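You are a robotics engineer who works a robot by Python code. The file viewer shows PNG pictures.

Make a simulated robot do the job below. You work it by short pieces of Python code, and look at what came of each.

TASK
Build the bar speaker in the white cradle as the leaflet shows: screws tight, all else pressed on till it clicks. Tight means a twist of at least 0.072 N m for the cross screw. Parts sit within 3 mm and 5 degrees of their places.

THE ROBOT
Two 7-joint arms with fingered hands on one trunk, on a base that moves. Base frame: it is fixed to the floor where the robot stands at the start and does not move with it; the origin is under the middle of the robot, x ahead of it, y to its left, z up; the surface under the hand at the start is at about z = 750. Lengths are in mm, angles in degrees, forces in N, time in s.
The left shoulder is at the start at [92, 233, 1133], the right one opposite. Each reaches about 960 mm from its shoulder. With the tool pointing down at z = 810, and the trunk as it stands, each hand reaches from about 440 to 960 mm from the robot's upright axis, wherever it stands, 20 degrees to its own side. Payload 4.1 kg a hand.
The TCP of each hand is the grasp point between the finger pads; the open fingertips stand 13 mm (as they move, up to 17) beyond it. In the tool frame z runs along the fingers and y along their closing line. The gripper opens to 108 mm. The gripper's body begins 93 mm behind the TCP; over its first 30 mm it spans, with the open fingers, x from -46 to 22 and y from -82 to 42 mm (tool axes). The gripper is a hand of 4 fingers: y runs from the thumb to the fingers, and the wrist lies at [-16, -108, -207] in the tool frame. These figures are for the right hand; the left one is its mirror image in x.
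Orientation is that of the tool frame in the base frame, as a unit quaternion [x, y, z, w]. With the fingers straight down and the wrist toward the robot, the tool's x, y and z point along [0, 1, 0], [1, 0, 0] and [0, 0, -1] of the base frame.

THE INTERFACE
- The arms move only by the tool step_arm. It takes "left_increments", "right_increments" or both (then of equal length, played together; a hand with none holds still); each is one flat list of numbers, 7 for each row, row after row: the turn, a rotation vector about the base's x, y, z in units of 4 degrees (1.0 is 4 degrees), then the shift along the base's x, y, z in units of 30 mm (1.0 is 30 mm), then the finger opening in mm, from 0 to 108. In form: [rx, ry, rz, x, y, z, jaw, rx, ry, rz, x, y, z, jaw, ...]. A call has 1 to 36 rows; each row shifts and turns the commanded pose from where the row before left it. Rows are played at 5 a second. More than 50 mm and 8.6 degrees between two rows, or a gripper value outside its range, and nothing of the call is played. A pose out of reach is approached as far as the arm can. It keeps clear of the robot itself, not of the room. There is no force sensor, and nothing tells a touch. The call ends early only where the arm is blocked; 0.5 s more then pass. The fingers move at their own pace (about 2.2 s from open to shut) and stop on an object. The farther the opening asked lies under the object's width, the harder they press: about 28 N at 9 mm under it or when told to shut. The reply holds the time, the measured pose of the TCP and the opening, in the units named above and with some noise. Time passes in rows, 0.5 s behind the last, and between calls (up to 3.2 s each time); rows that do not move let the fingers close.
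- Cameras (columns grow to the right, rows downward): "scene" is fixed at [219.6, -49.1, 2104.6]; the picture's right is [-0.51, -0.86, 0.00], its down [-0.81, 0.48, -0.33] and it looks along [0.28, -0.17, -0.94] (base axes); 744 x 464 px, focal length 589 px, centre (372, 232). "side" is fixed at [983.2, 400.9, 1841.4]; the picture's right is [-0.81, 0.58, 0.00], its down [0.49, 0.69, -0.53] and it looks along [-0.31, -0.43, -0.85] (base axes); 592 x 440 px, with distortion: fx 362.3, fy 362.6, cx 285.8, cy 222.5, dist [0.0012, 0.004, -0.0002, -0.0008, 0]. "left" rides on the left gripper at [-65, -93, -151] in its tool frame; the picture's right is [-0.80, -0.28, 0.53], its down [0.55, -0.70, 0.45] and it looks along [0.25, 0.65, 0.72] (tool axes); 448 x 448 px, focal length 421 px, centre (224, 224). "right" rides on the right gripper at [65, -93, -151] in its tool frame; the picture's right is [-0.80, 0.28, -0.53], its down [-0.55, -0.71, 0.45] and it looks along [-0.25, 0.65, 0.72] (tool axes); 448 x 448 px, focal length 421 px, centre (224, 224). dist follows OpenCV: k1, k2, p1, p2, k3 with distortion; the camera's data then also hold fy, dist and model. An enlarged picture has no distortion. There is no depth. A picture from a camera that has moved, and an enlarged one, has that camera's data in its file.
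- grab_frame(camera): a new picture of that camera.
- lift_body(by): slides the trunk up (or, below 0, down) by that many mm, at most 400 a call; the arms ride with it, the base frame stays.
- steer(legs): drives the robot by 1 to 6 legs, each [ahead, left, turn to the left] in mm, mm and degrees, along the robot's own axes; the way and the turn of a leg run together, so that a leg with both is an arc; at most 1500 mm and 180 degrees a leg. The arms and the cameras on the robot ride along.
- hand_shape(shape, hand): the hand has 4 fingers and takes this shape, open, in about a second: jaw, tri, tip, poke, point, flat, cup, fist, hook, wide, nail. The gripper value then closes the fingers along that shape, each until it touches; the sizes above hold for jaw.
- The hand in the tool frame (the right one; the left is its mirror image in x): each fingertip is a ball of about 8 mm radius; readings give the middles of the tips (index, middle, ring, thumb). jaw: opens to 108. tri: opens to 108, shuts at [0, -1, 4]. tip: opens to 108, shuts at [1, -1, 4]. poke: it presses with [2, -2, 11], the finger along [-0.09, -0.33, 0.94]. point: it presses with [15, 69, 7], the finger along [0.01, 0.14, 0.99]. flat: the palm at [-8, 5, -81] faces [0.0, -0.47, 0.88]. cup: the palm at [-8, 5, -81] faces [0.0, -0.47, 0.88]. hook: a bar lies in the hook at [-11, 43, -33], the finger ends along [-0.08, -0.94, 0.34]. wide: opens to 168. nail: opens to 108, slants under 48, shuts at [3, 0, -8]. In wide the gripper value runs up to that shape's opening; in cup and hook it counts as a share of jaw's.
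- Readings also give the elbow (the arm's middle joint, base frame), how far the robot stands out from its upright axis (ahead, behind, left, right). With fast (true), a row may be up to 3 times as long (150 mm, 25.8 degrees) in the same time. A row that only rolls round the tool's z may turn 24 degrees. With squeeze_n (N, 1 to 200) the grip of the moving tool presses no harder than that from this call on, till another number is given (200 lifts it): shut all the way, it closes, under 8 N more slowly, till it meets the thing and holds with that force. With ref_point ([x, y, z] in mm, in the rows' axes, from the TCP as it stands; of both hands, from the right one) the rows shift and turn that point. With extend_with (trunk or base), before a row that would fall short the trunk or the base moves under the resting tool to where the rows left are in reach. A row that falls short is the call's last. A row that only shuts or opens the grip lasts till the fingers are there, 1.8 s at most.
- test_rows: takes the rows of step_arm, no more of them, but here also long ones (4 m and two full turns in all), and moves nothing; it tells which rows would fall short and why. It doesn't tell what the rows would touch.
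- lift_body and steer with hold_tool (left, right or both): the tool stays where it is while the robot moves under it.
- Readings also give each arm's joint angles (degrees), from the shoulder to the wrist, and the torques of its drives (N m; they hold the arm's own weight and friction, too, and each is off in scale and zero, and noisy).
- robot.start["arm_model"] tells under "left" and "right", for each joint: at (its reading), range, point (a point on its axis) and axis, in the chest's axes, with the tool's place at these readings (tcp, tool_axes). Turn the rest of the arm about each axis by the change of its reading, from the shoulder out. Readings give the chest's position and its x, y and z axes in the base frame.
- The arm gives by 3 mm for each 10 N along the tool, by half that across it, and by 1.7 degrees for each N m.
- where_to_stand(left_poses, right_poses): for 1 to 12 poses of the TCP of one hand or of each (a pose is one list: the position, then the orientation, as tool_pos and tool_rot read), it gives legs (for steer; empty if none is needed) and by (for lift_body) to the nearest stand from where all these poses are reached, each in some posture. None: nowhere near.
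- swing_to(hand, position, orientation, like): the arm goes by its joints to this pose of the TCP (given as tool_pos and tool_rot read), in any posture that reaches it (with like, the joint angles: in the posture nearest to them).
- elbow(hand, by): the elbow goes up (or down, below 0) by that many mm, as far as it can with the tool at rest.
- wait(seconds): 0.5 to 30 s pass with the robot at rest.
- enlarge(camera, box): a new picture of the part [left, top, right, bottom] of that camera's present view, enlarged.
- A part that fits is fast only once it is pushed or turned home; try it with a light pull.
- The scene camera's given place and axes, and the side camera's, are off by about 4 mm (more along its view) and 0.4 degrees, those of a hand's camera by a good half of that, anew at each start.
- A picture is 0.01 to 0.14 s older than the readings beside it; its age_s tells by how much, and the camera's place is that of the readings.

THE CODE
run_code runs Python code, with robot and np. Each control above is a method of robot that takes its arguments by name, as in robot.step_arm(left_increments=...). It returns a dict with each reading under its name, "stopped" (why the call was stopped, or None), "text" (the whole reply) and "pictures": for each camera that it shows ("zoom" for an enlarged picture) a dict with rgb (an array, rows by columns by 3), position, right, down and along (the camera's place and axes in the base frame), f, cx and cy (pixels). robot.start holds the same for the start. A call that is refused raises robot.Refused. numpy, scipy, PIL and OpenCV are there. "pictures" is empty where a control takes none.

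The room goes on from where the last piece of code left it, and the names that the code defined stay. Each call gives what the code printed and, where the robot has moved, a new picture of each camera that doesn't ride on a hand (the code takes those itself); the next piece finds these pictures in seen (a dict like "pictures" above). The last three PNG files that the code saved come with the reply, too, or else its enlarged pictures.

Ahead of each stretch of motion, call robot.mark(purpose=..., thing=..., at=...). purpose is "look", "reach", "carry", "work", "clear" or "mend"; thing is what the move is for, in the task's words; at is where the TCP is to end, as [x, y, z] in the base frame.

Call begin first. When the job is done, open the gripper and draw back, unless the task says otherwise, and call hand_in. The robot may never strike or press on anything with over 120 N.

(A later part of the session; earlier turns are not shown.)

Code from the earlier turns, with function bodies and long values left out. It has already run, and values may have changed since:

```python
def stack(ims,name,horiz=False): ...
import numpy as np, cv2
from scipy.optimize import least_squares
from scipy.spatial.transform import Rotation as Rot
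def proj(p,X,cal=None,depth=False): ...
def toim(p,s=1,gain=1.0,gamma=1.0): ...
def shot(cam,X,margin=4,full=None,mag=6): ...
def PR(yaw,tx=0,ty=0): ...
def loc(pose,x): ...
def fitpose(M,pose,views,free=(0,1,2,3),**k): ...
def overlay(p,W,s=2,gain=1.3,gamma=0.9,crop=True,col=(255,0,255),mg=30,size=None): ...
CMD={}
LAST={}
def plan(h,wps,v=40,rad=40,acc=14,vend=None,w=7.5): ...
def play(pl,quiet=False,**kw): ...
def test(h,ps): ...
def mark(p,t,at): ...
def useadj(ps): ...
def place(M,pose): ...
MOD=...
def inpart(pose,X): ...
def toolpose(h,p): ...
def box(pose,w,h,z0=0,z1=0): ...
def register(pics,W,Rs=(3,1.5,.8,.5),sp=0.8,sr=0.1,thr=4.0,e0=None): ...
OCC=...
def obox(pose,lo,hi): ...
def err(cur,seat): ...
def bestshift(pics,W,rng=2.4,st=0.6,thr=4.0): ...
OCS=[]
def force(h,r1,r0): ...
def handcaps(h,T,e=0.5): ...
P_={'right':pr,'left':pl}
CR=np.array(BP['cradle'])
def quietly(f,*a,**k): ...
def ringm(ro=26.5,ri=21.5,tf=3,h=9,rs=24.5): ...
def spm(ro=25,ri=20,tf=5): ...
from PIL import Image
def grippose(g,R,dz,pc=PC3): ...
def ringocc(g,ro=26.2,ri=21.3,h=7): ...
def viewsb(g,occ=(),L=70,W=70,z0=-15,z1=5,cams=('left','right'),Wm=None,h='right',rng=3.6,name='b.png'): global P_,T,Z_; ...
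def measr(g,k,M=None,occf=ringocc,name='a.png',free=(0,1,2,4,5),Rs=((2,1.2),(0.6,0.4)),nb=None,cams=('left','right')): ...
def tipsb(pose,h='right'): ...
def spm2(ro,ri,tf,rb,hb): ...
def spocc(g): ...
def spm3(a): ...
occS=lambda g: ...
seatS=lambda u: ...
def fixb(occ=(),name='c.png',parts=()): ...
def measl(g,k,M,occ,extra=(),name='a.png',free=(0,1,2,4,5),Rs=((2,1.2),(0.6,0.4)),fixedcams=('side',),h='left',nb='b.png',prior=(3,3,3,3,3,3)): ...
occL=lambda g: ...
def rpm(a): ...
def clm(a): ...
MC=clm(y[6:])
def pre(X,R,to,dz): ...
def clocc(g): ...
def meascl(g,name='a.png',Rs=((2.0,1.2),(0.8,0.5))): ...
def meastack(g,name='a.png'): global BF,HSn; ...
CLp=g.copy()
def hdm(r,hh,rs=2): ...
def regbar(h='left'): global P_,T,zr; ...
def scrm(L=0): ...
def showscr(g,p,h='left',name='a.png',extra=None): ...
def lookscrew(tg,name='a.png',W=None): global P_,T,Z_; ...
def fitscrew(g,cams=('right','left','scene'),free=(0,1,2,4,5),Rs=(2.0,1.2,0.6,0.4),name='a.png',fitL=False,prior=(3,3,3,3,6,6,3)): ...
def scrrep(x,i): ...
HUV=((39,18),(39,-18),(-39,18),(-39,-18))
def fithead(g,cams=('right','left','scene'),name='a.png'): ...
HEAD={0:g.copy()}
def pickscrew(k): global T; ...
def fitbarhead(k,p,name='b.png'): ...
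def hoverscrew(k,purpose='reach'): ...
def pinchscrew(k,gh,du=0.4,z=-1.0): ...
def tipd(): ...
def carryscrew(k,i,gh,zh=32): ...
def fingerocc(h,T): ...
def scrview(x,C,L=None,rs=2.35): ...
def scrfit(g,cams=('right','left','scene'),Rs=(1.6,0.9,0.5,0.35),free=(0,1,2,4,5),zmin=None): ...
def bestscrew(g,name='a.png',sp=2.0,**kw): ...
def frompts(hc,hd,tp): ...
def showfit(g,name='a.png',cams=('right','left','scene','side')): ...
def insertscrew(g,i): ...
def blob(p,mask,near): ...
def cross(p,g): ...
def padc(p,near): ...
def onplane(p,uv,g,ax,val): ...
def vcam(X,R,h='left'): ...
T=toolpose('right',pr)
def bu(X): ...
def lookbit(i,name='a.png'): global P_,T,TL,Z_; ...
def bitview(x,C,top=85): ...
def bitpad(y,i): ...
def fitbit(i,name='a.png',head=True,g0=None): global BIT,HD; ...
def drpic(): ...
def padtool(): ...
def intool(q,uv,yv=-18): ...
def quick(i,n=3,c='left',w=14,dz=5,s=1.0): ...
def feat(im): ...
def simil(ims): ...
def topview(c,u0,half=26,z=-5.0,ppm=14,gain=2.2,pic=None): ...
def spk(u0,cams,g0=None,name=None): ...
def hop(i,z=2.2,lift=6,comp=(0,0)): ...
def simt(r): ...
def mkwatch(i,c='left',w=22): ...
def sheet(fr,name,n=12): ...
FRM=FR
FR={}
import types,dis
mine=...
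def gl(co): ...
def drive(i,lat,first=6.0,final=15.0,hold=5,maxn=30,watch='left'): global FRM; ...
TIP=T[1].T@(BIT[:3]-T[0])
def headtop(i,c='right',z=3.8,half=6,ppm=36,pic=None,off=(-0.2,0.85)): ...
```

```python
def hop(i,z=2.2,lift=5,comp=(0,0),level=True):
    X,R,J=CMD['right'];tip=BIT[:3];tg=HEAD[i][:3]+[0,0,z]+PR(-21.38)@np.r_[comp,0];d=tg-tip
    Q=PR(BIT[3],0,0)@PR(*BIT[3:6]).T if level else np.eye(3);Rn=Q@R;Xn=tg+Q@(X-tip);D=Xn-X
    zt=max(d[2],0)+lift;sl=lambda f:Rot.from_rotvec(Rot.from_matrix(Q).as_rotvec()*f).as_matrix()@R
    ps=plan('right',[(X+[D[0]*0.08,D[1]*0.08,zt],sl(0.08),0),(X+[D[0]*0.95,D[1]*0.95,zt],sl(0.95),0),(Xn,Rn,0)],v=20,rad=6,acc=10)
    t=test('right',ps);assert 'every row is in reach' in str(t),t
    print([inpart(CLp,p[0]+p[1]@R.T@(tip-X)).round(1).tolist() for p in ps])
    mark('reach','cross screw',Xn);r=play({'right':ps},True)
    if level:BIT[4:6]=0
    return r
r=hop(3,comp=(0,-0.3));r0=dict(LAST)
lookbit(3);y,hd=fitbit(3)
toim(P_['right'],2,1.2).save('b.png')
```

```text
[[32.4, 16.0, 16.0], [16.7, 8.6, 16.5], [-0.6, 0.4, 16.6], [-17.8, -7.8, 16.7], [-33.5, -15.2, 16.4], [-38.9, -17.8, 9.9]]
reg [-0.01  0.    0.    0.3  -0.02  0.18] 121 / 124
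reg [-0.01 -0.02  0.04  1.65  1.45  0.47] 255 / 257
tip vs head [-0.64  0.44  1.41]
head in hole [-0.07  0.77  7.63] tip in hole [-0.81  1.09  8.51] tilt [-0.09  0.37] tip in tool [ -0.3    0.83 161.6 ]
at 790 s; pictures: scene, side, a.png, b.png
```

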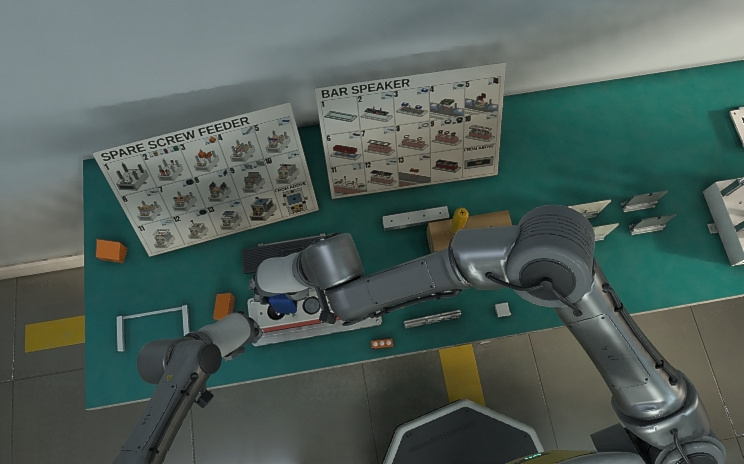

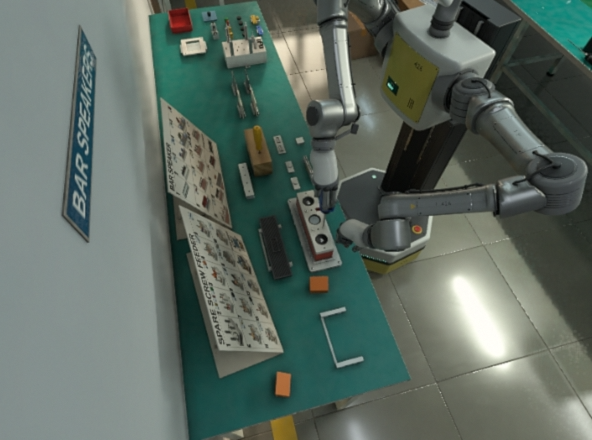

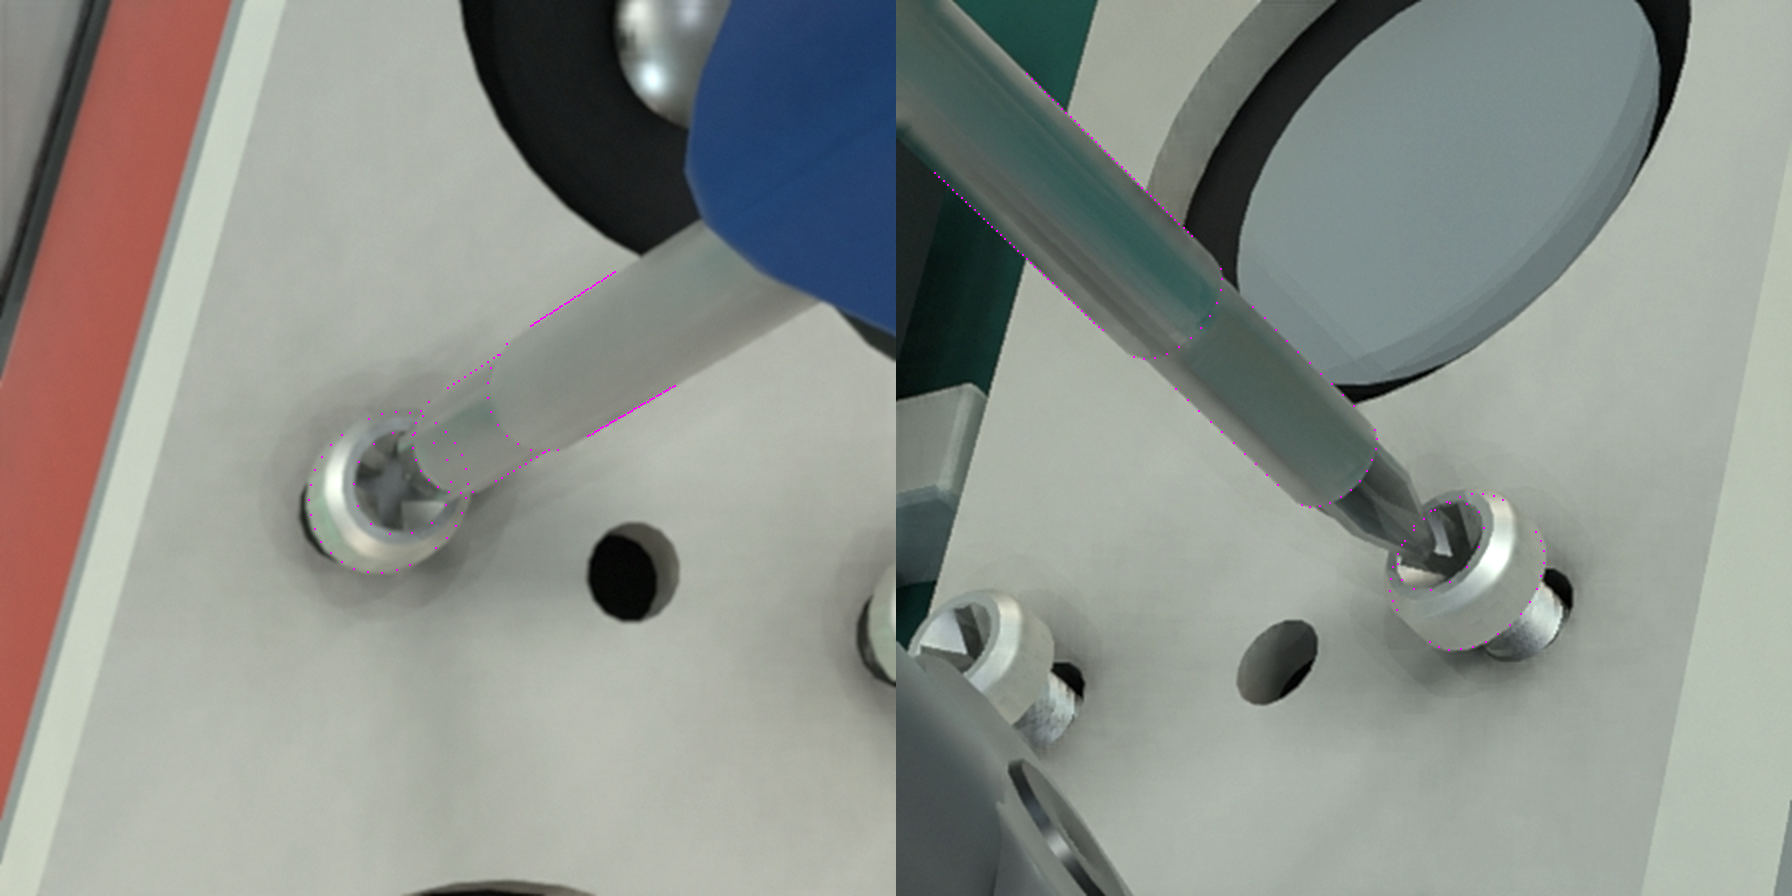

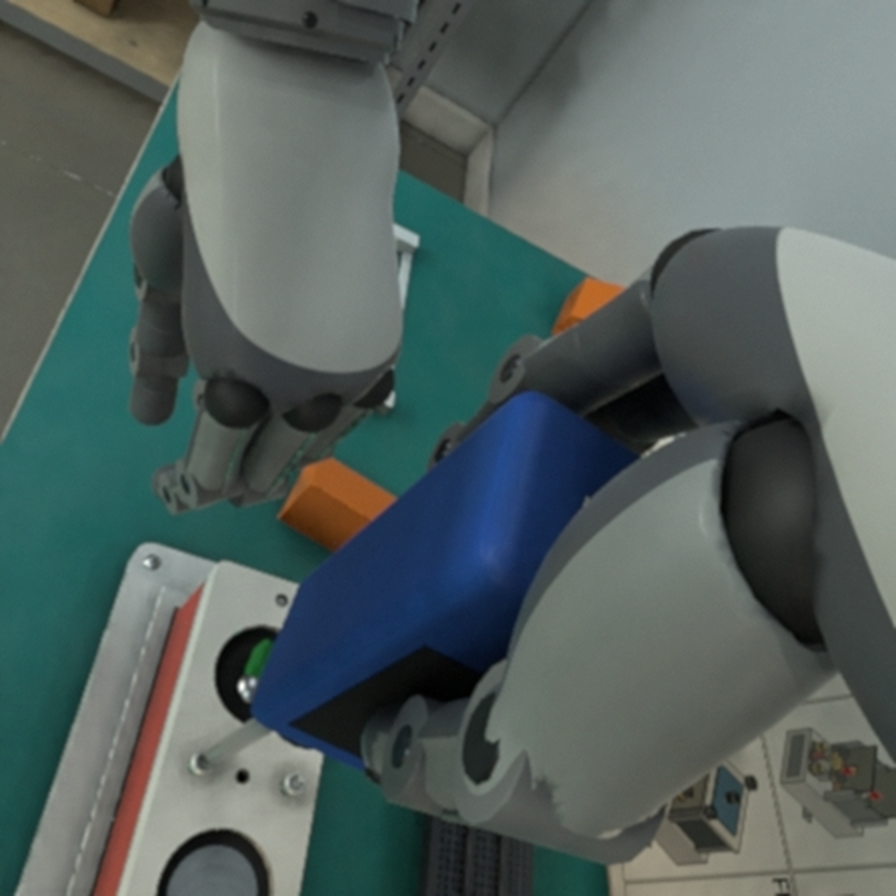

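```python
def drive2(i,lat,first=6.0,final=15.5,nfr=30,trig=0.9):
    global FRM,FRR
    look=mkwatch(i,'left');X,R,J=CMD['right'];X=X+PR(-21.38)@np.r_[lat,0];gap=BIT[2]-HD[2]+2.9;FRM=[];FRR=[];r0=dict(LAST)
    gr=lambda:robot.enlarge(camera='right',box=[20,268,200,448])['pictures']['zoom']
    FRR.append(gr())
    mark('work','cross screw',X-[0,0,gap+3.6])
    play({'right':[(X-[0,0,z],R,0) for z in (gap*0.4,gap*0.8,gap+first*0.25,gap+first*0.65,gap+first)]},True);print('F',force('right',LAST,r0).round(1),LAST['t'])
    for k in range(30):
        dz,sc,q=look();FRM.append((dz,sc,q))
        if dz>=trig:break
    print('run',[(a,b) for a,b,_ in FRM])
    if dz<trig:return False
    play({'right':[(X-[0,0,gap+first+(final-first)*f],R,0) for f in [0.35,0.7,1]]},True);print('F',force('right',LAST,r0).round(1),LAST['right_tool_pos'],LAST['t'])
    n=len(FRM)
    for k in range(60):
        if k%4==0:
            dz,sc,q=look();FRM.append((dz,sc,q))
            if k>=nfr-2 and abs(FRM[-1][0]-FRM[-3][0])<0.15:break
        else:FRR.append(gr())
    print('end',[(a,b) for a,b,_ in FRM[n:]],k)
    zc=LAST['right_tool_pos'][2];X1=CMD['right'][0];d=zc+10-X1[2]
    mark('clear','cross screw',X1+[0,0,d]);play({'right':[(X1+[0,0,d*f],R,0) for f in (0.7,1)]},True);print(LAST['t']);FRR.append(gr());return True
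ok=drive2(3,(0.7,-0.35));print(ok)
sheet(FRM,'a.png')
stack([toim(FRR[k],1.3,1.2) for k in (1,len(FRR)//2,-2)],'b.png',True)
```

```text
F [ -2.    1.7 -13.4] 791.0
run [(0.6, 0.98), (0.66, 0.96), (1.34, 0.97)]
F [ -3.7   3.4 -27.1] [527.5, -35.3, 993.1] 792.7
end [(2.73, 0.82), (3.47, 0.79), (4.2, 0.78), (4.69, 0.79), (4.7, 0.78), (4.76, 0.78), (4.76, 0.78), (4.82, 0.78)] 28
796.2
True
at 796 s; pictures: scene, side, a.png, b.png
```

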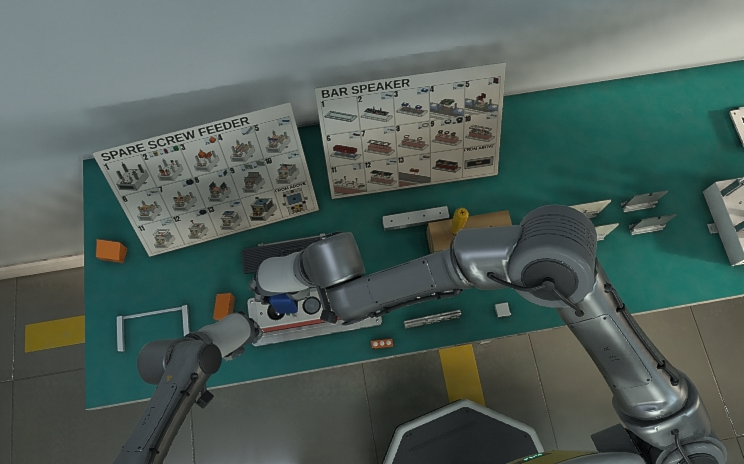

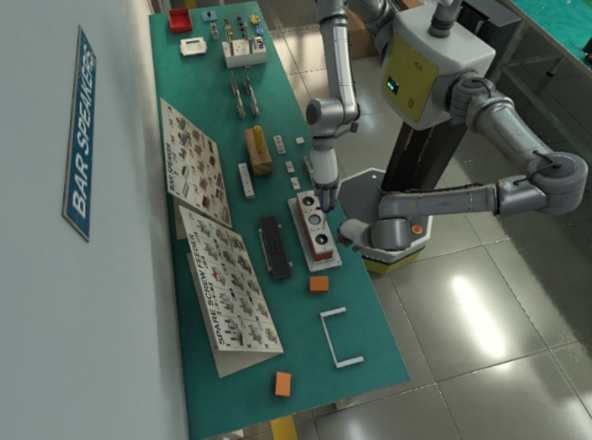

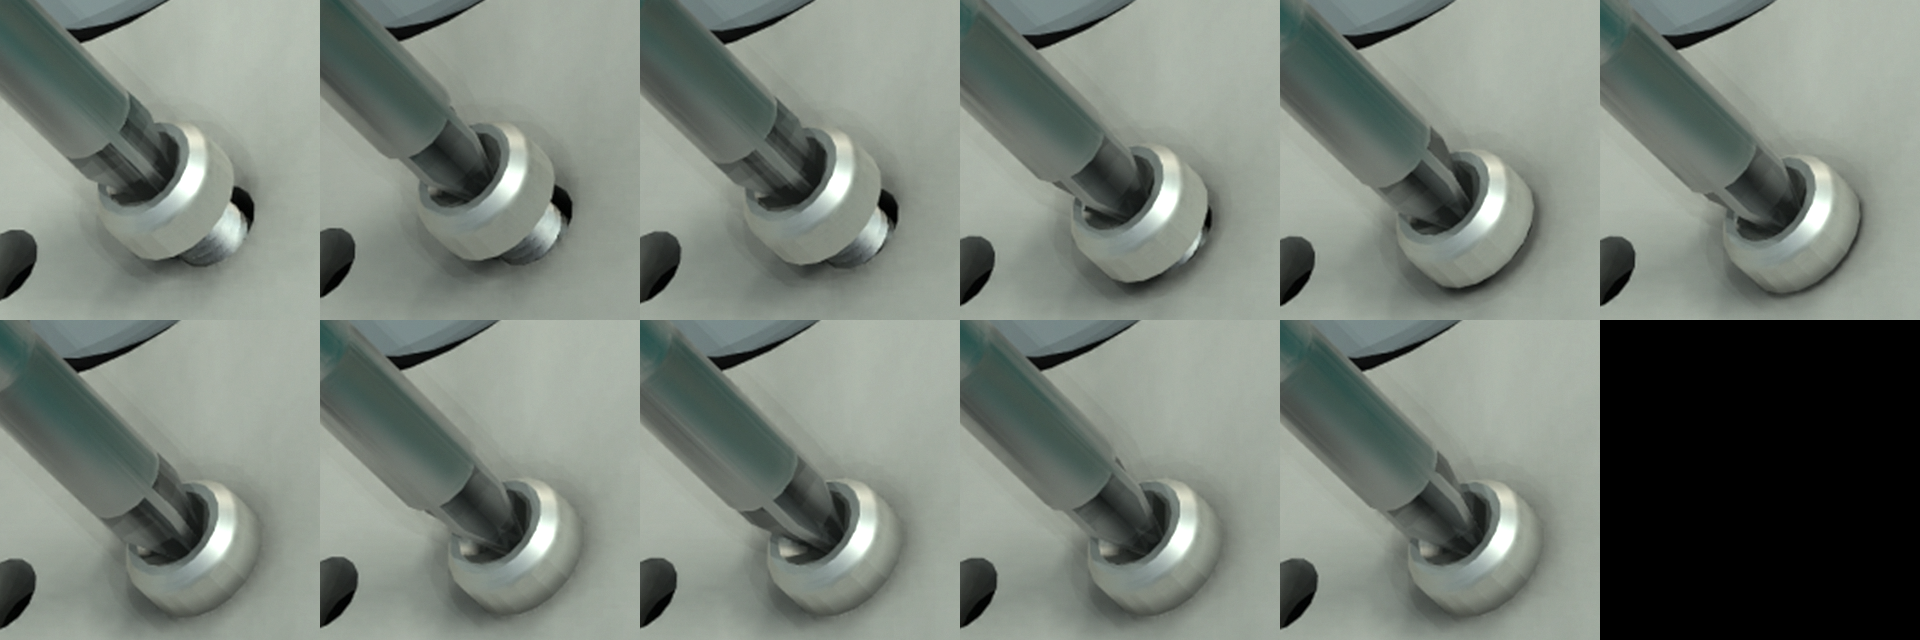

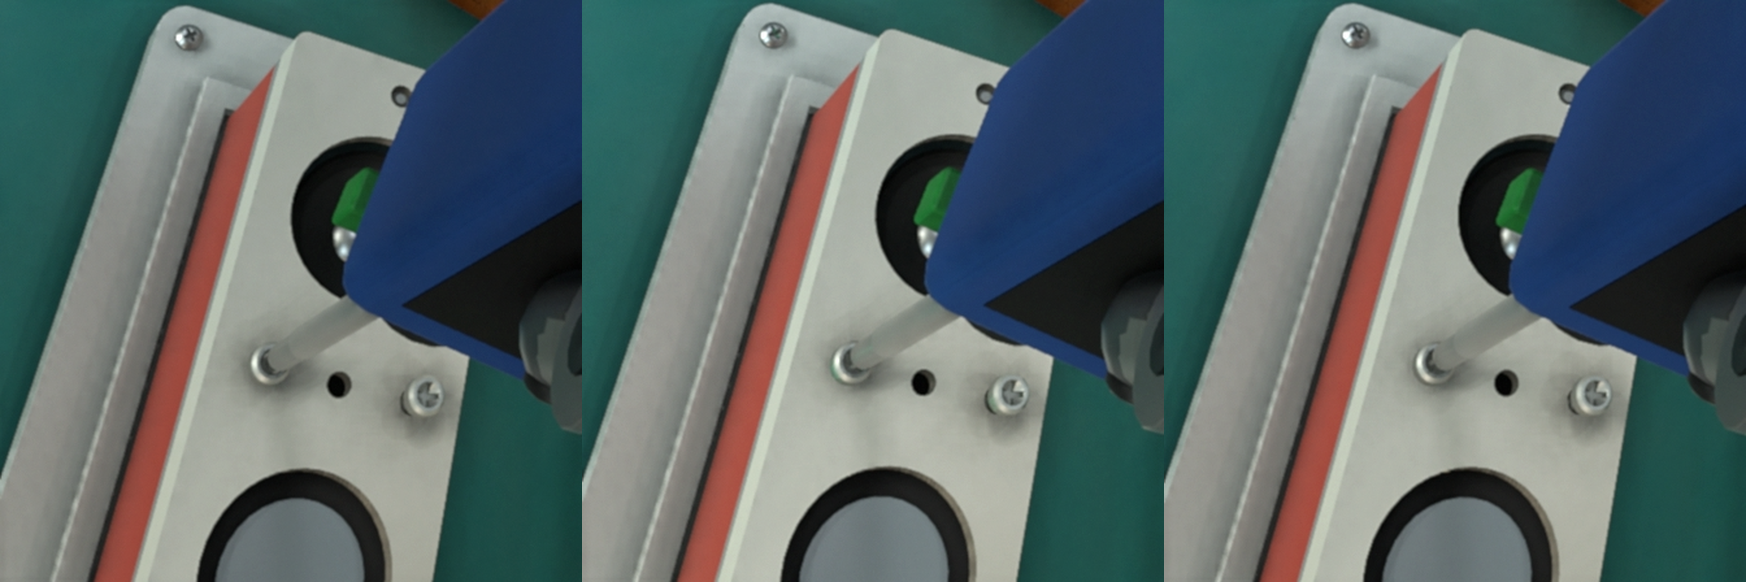

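```python
ref=FRR[1];Wm=np.vstack([place(MC,CLp),place(MOD['cradle'],CR)])
def cp(q):
    p={k:ref[k] for k in ('position','right','down','along','f','cx','cy')};p['rgb']=q['rgb'];p['cam']='right';p['age_s']=0;return p
p0=cp(ref);X0,R0=toolpose('right',p0);tip=X0+R0@TIP
OCS[:]=handcaps('right',(X0,R0),2)+[(tip,tip-R0[:,2]*90,7),(tip-R0[:,2]*92,tip-R0[:,2]*200,30)];OCC[:]=[obox(CLp,(-121,-31,-60),(121,31,-1.5))]
e0=register([p0],Wm,Rs=(3,1.5,0.8,0.5),sp=5,sr=1.0)
E=[]
for q in FRR[1:-1]:
    p=cp(q);e=quietly(register,[p],Wm,Rs=(1.0,0.6,0.45),sp=30,sr=5.0,e0=e0);e0=e;E.append(e)
OCS[:]=[];OCC[:]=[]
E=np.array(E);np.set_printoptions(precision=3,suppress=True);print(E-E[0]);np.set_printoptions(precision=2)
overlay(p,Wm,s=2,crop=False).save('a.png')
```

```text
reg [-0.77  1.32  0.04  5.23  0.77 -0.76] 72 / 74
[[ 0.     0.     0.     0.     0.     0.   ]
 [ 0.008  0.018 -0.001  0.074 -0.088 -0.113]
 [-0.009 -0.022  0.032 -0.16  -0.082 -0.192]
 [ 0.022  0.012  0.04  -0.092 -0.106 -0.729]
 [-0.017  0.018  0.022 -0.14   0.005 -0.686]
 [-0.001  0.028  0.034 -0.053 -0.031 -0.958]
 [-0.042  0.008  0.03  -0.171  0.026 -1.254]
 [-0.014  0.05   0.025  0.007 -0.093 -1.44 ]
 [-0.045 -0.017  0.187 -0.5    0.138 -1.405]
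 [ 0.016  0.034  0.134  0.026  0.036 -0.803]
 [-0.007  0.048  0.122 -0.144 -0.228 -1.134]
 [-0.034  0.018  0.181 -0.165 -0.057 -1.436]
 [-0.007  0.146  0.064 -0.126 -0.327 -1.631]
 [-0.01  -0.016  0.139 -0.254  0.036 -0.79 ]
 [-0.026  0.107  0.085 -0.209 -0.403 -1.605]
 [-0.01   0.136  0.067 -0.094 -0.262 -1.787]
 [-0.037  0.012  0.117 -0.201 -0.03  -0.903]
 [ 0.002  0.123  0.078 -0.085 -0.284 -1.863]
 [ 0.058  0.064  0.132  0.136 -0.136 -1.653]
 [-0.023  0.012  0.115 -0.217 -0.099 -0.896]
 [ 0.044  0.089  0.126  0.077 -0.246 -1.735]]
at 796 s; pictures: a.png
```

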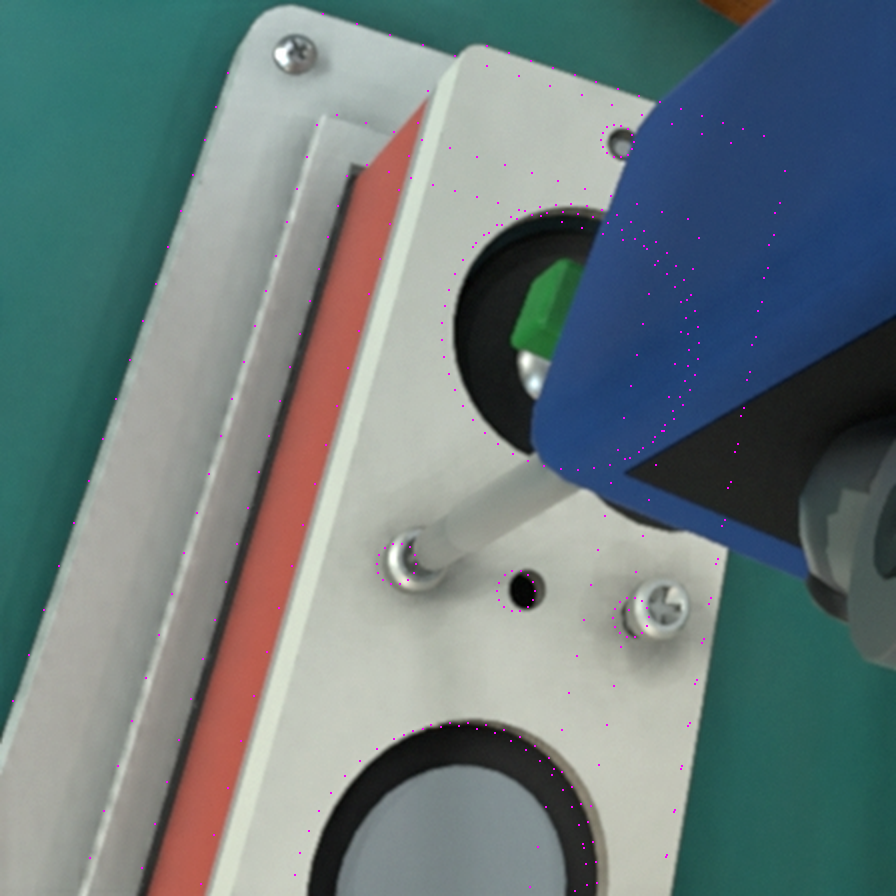

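```python
OCS[:]=handcaps('right',(X0,R0),2)+[(tip,tip-R0[:,2]*90,7),(tip-R0[:,2]*92,tip-R0[:,2]*200,30)];OCC[:]=[]
p0=cp(ref);Wc=place(MC,CLp)
e0=register([p0],Wc,Rs=(1.2,0.8,0.5),sp=3,sr=0.2,e0=bestshift([p0],Wc,rng=4.2,st=0.6))
OCC[:]=[obox(CLp,(-121,-31,-62),(121,31,-1.5))]
CRn=fitpose(MOD['cradle'],CR,[p0],(0,1,3),Rs=(3,1.5,0.8,0.5),verbose=False);print(err(CRn,CR))
# photometric 6-dof tracking on two planes: clamp top and cradle base top
def planeP(pic,pose,z,mask):
    yy,xx=np.nonzero(mask);uv=np.c_[xx+0.5,yy+0.5];return uv,loc(pose,onplane(pic,uv,pose,2,z))
gg=lambda q:cv2.GaussianBlur(q['rgb'].astype(np.float32).mean(2),(0,0),1.2)
g0=gg(ref);gm=np.hypot(cv2.Sobel(g0,cv2.CV_32F,1,0),cv2.Sobel(g0,cv2.CV_32F,0,1))>14
yy,xx=np.mgrid[:448,:448];uvA=np.c_[xx.ravel()+0.5,yy.ravel()+0.5]
Pc=onplane(p0,uvA,CLp,2,0).reshape(448,448,3);Pr=onplane(p0,uvA,CRn,2,-4.1).reshape(448,448,3)
im=ref['rgb'].astype(int);drv=((im[...,2]>im[...,0]+25)&(im[...,2]>im[...,1]+10))|((im[...,1]>im[...,0]+25)&(im[...,1]>im[...,2]+25)&(xx>240)&(yy<200))
poly=np.zeros((448,448),np.uint8);cv2.fillPoly(poly,[np.array([[180,255],[255,215],[240,130],[300,60],[448,-40],[448,320],[345,280],[290,262],[215,305],[180,305]])],1)
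mC=gm&(np.abs(Pc[...,0])<121.5)&(np.abs(Pc[...,1])<31)&(poly==0)&(np.hypot(Pc[...,0]+39,Pc[...,1]-19)>12)&(np.hypot(Pc[...,0],Pc[...,1])>19)&(np.hypot(Pc[...,0]+78,Pc[...,1])>19)
mR=gm&((Pr[...,1]<-48)|(Pr[...,0]<-138))&(Pr[...,1]>-57)&(Pr[...,0]>-152)&(xx<200)
for m in(mC,mR):m[:4]=m[-4:]=False;m[:,:4]=m[:,-4:]=False
uv1,P1=planeP(p0,CLp,0,mC);uv2,P2=planeP(p0,CRn,-4.1,mR);uvs=np.vstack([uv1,uv2]);Ps=np.vstack([P1,P2]);grp=np.r_[np.zeros(len(uv1)),np.ones(len(uv2))]
from scipy.ndimage import map_coordinates
I0=map_coordinates(g0,(uvs[:,::-1]-0.5).T,order=1);piv=T[0] if 0 else X0
def track(q,x0):
    g=gg(q)
    def f(x):
        Q=Rot.from_rotvec(np.radians(x[:3])).as_matrix();P=(Ps-piv-x[3:6])@Q+piv
        I=map_coordinates(g,(proj(p0,P)[:,::-1]-0.5).T,order=1,mode='nearest');o=[]
        for k in(0,1):
            a=np.c_[I0[grp==k],np.ones((grp==k).sum())];o.append(I[grp==k]-a@np.linalg.lstsq(a,I[grp==k],rcond=None)[0])
        return np.concatenate(o)
    s=least_squares(f,x0,loss='soft_l1',f_scale=3,diff_step=None,x_scale=[0.1,0.1,0.1,0.3,0.3,0.3]);return s.x
x=np.zeros(6);E2=[]
for q in FRR[1:-1]:x=track(q,x+1e-4);E2.append(x)
E2=np.array(E2);np.set_printoptions(precision=3);print(E2);np.set_printoptions(precision=2)
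v=ref['rgb'].copy();v[mC]=(255,0,255);v[mR]=(255,255,0);Image.fromarray(v).resize((896,896)).save('a.png');OCS[:]=[];OCC[:]=[]
```

```text
reg [ 0.   -0.12 -0.38  0.07 -1.61 -1.29] 63 / 68
[-1.36 -0.34  0.   -0.69  0.    0.  ]
[[-0.     0.    -0.     0.     0.     0.   ]
 [-0.019  0.008 -0.006 -0.    -0.005 -0.016]
 [-0.036  0.026 -0.021  0.    -0.008 -0.083]
 [-0.03   0.083 -0.036  0.     0.005 -0.255]
 [-0.029  0.096 -0.039  0.001  0.001 -0.345]
 [-0.03   0.076 -0.025  0.001  0.017 -0.603]
 [-0.056  0.08  -0.04   0.002  0.004 -0.888]
 [-0.061  0.081 -0.037  0.009  0.    -1.018]
 [-0.022  0.12   0.104 -0.015  0.025 -1.143]
 [ 0.014  0.016  0.157  0.093  0.08  -0.95 ]
 [-0.055  0.081  0.087  0.004 -0.092 -1.026]
 [-0.054  0.063  0.13   0.007 -0.05  -1.14 ]
 [-0.104  0.199  0.008 -0.072 -0.042 -1.263]
 [ 0.025 -0.01   0.145 -0.047 -0.034 -1.003]
 [-0.134  0.145  0.016 -0.185 -0.12  -1.155]
 [-0.081  0.158  0.02  -0.16  -0.094 -1.3  ]
 [-0.01  -0.02   0.116 -0.162 -0.116 -0.995]
 [-0.081  0.137  0.03  -0.17  -0.078 -1.362]
 [ 0.019 -0.008  0.117 -0.14  -0.051 -1.277]
 [-0.001 -0.017  0.113 -0.151 -0.122 -1.092]
 [-0.025  0.053  0.088 -0.084 -0.016 -1.458]]
at 796 s; pictures: a.png
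```

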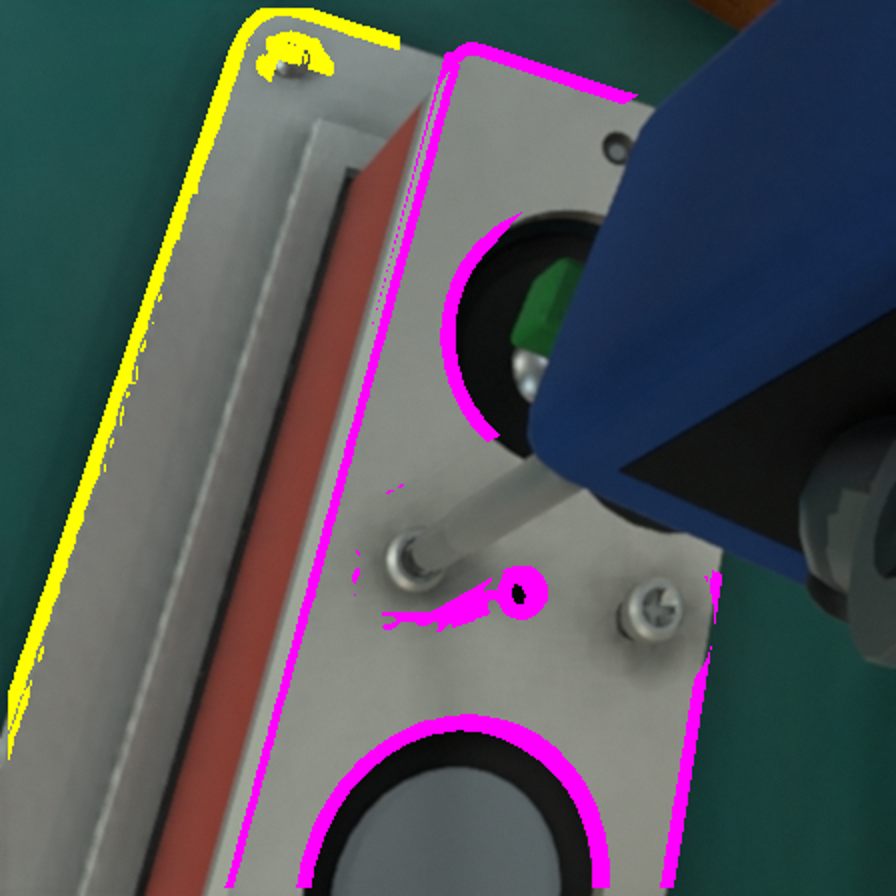

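```python
TIP=TIP+[0,0,-1.0];lookbit(3);y,hd=fitbit(3,'a.png',g0=HEAD[3]-[0,0,3.8,0,0,0]);TIP=T[1].T@(BIT[:3]-T[0])
H3a=[headtop(3),headtop(3,'left')]
stack(H3a+[headtop(1,'left'),headtop(0,'left')],'b.png',True)
stack([topview(c,u,ppm=11) for c,u in(('right',-78),('side',-78),('left',78))],'c.png',True)
```

```text
reg [-0.05  0.01  0.09  0.16 -1.18 -0.15] 114 / 117
reg [-0.03 -0.04  0.02  0.46  0.36  0.87] 256 / 260
tip vs head [ 0.57 -1.11  5.14]
head in hole [-0.19  0.81  3.68] tip in hole [-0.09 -0.64 12.04] tilt [-0.41  0.69] tip in tool [ -0.03   1.26 160.81]
at 796 s; pictures: a.png, b.png, c.png
```

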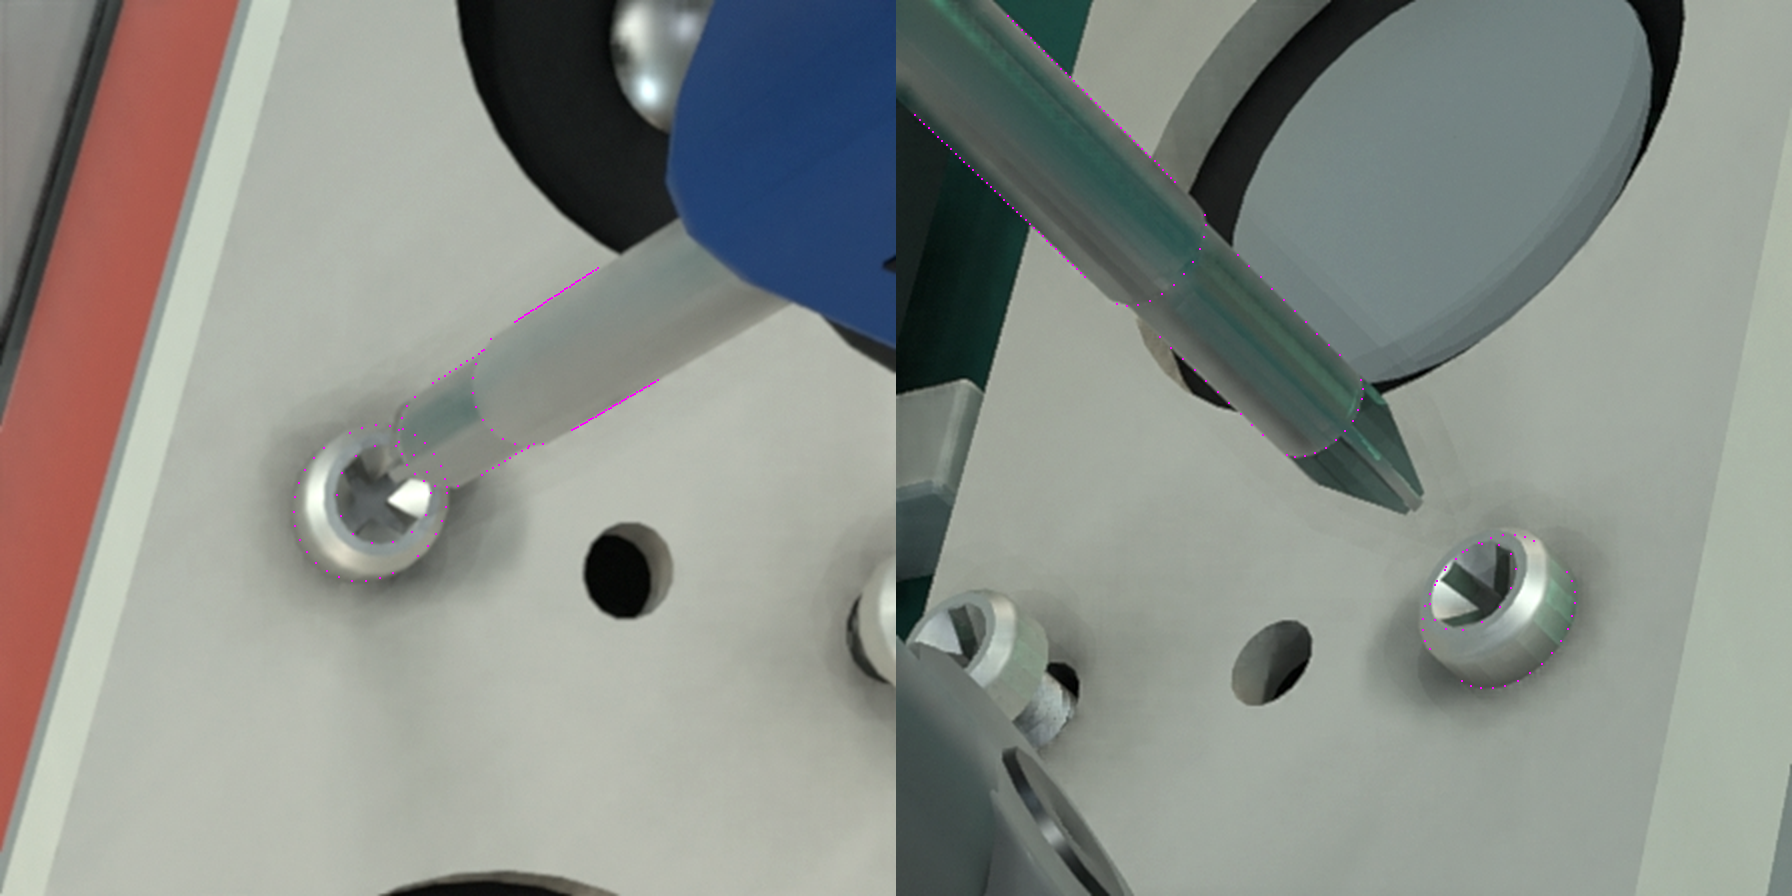

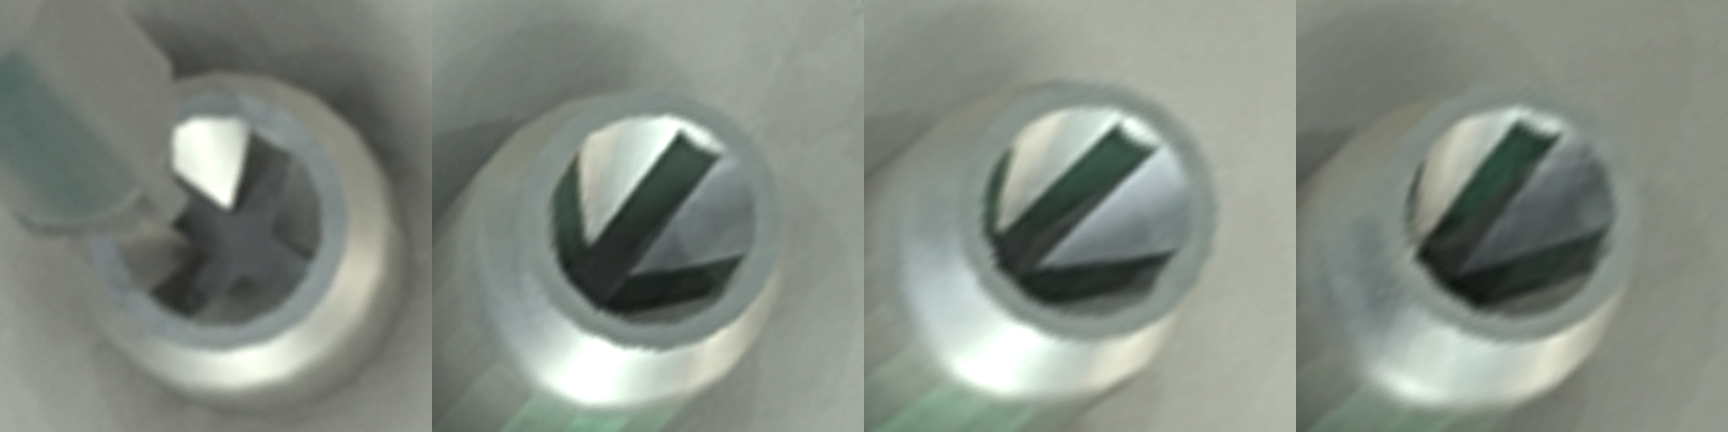

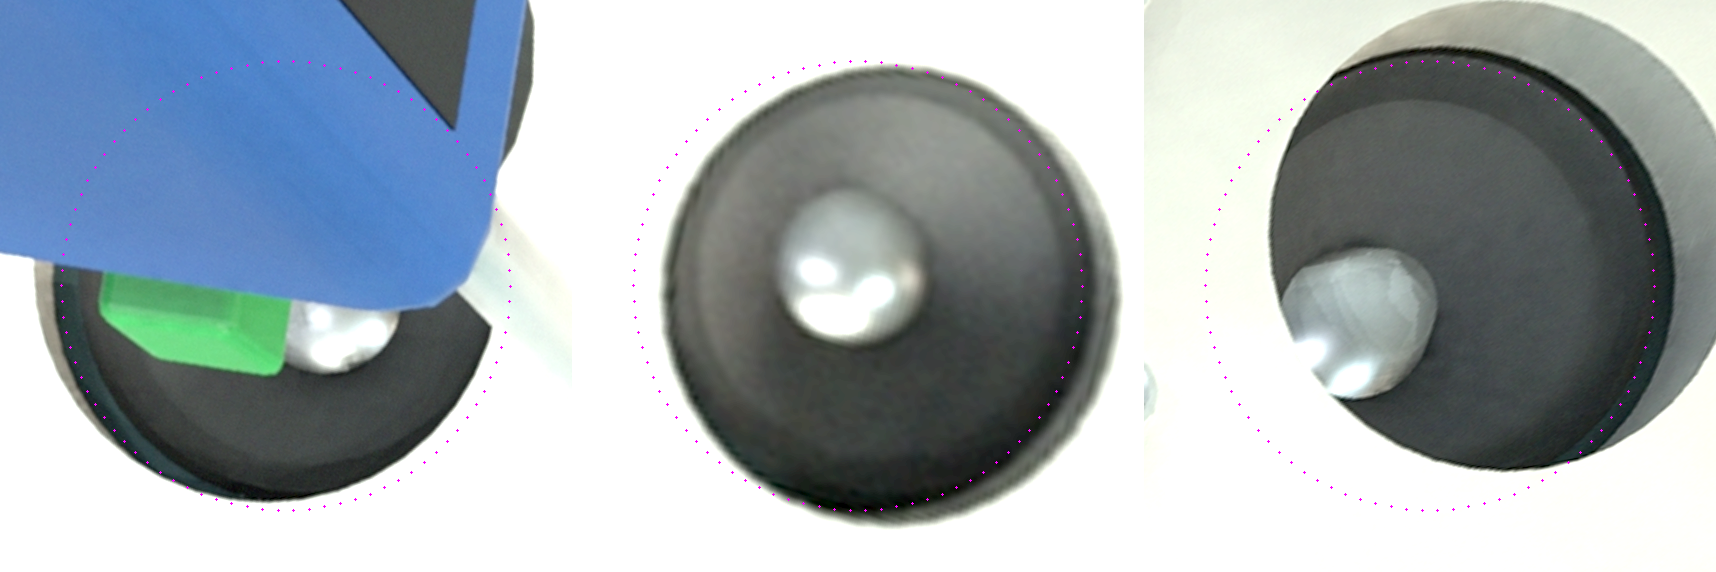

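```python
def retight(i,lat,push=14.0,nfr=7):
    global FRR
    X,R,J=CMD['right'];X=X+PR(-21.38)@np.r_[lat,0];gap=BIT[2]-HD[2]+3.2;r0=dict(LAST)
    gr=lambda:robot.enlarge(camera='right',box=[20,268,200,448])['pictures']['zoom']
    FRR=[gr()];mark('work','cross screw',X-[0,0,gap])
    play({'right':[(X-[0,0,z],R,0) for z in (gap*0.5,gap*0.85,gap+push*0.15,gap+push*0.6,gap+push)]},True);print('F',force('right',LAST,r0).round(1),LAST['t'],LAST['right_tool_pos'])
    for k in range(nfr):FRR.append(gr())
    zc=LAST['right_tool_pos'][2];X1=CMD['right'][0];d=zc+10-X1[2]
    mark('clear','cross screw',X1+[0,0,d]);play({'right':[(X1+[0,0,d*f],R,0) for f in (0.7,1)]},True);print(LAST['t']);FRR.append(gr())
FRR3=FRR
retight(3,(-0.1,0.9))
TIP=TIP+[0,0,-1.5];lookbit(3);y,hd=fitbit(3,'a.png',g0=HEAD[3]-[0,0,3.8,0,0,0]);TIP=T[1].T@(BIT[:3]-T[0])
H3b=[headtop(3),headtop(3,'left')]
stack([H3a[0],H3b[0],H3a[1],H3b[1]],'b.png',True)
stack([topview(c,u,ppm=11) for c,u in(('right',-78),('side',-78),('left',78))],'c.png',True)
```

```text
F [ -3.2   3.2 -29.1] 797.7 [528.7, -34.0, 990.2]
799.4
reg [-0.03 -0.01  0.04  0.94 -1.67  0.27] 113 / 116
reg [-0.01 -0.03  0.07 -0.17  1.27  0.11] 250 / 251
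tip vs head [-0.8  -0.14  2.1 ]
head in hole [-0.25  0.85  3.69] tip in hole [-0.05 -0.25  9.09] tilt [-0.62  0.44] tip in tool [  0.32   0.46 160.07]
at 799 s; pictures: scene, side, a.png, b.png, c.png
```

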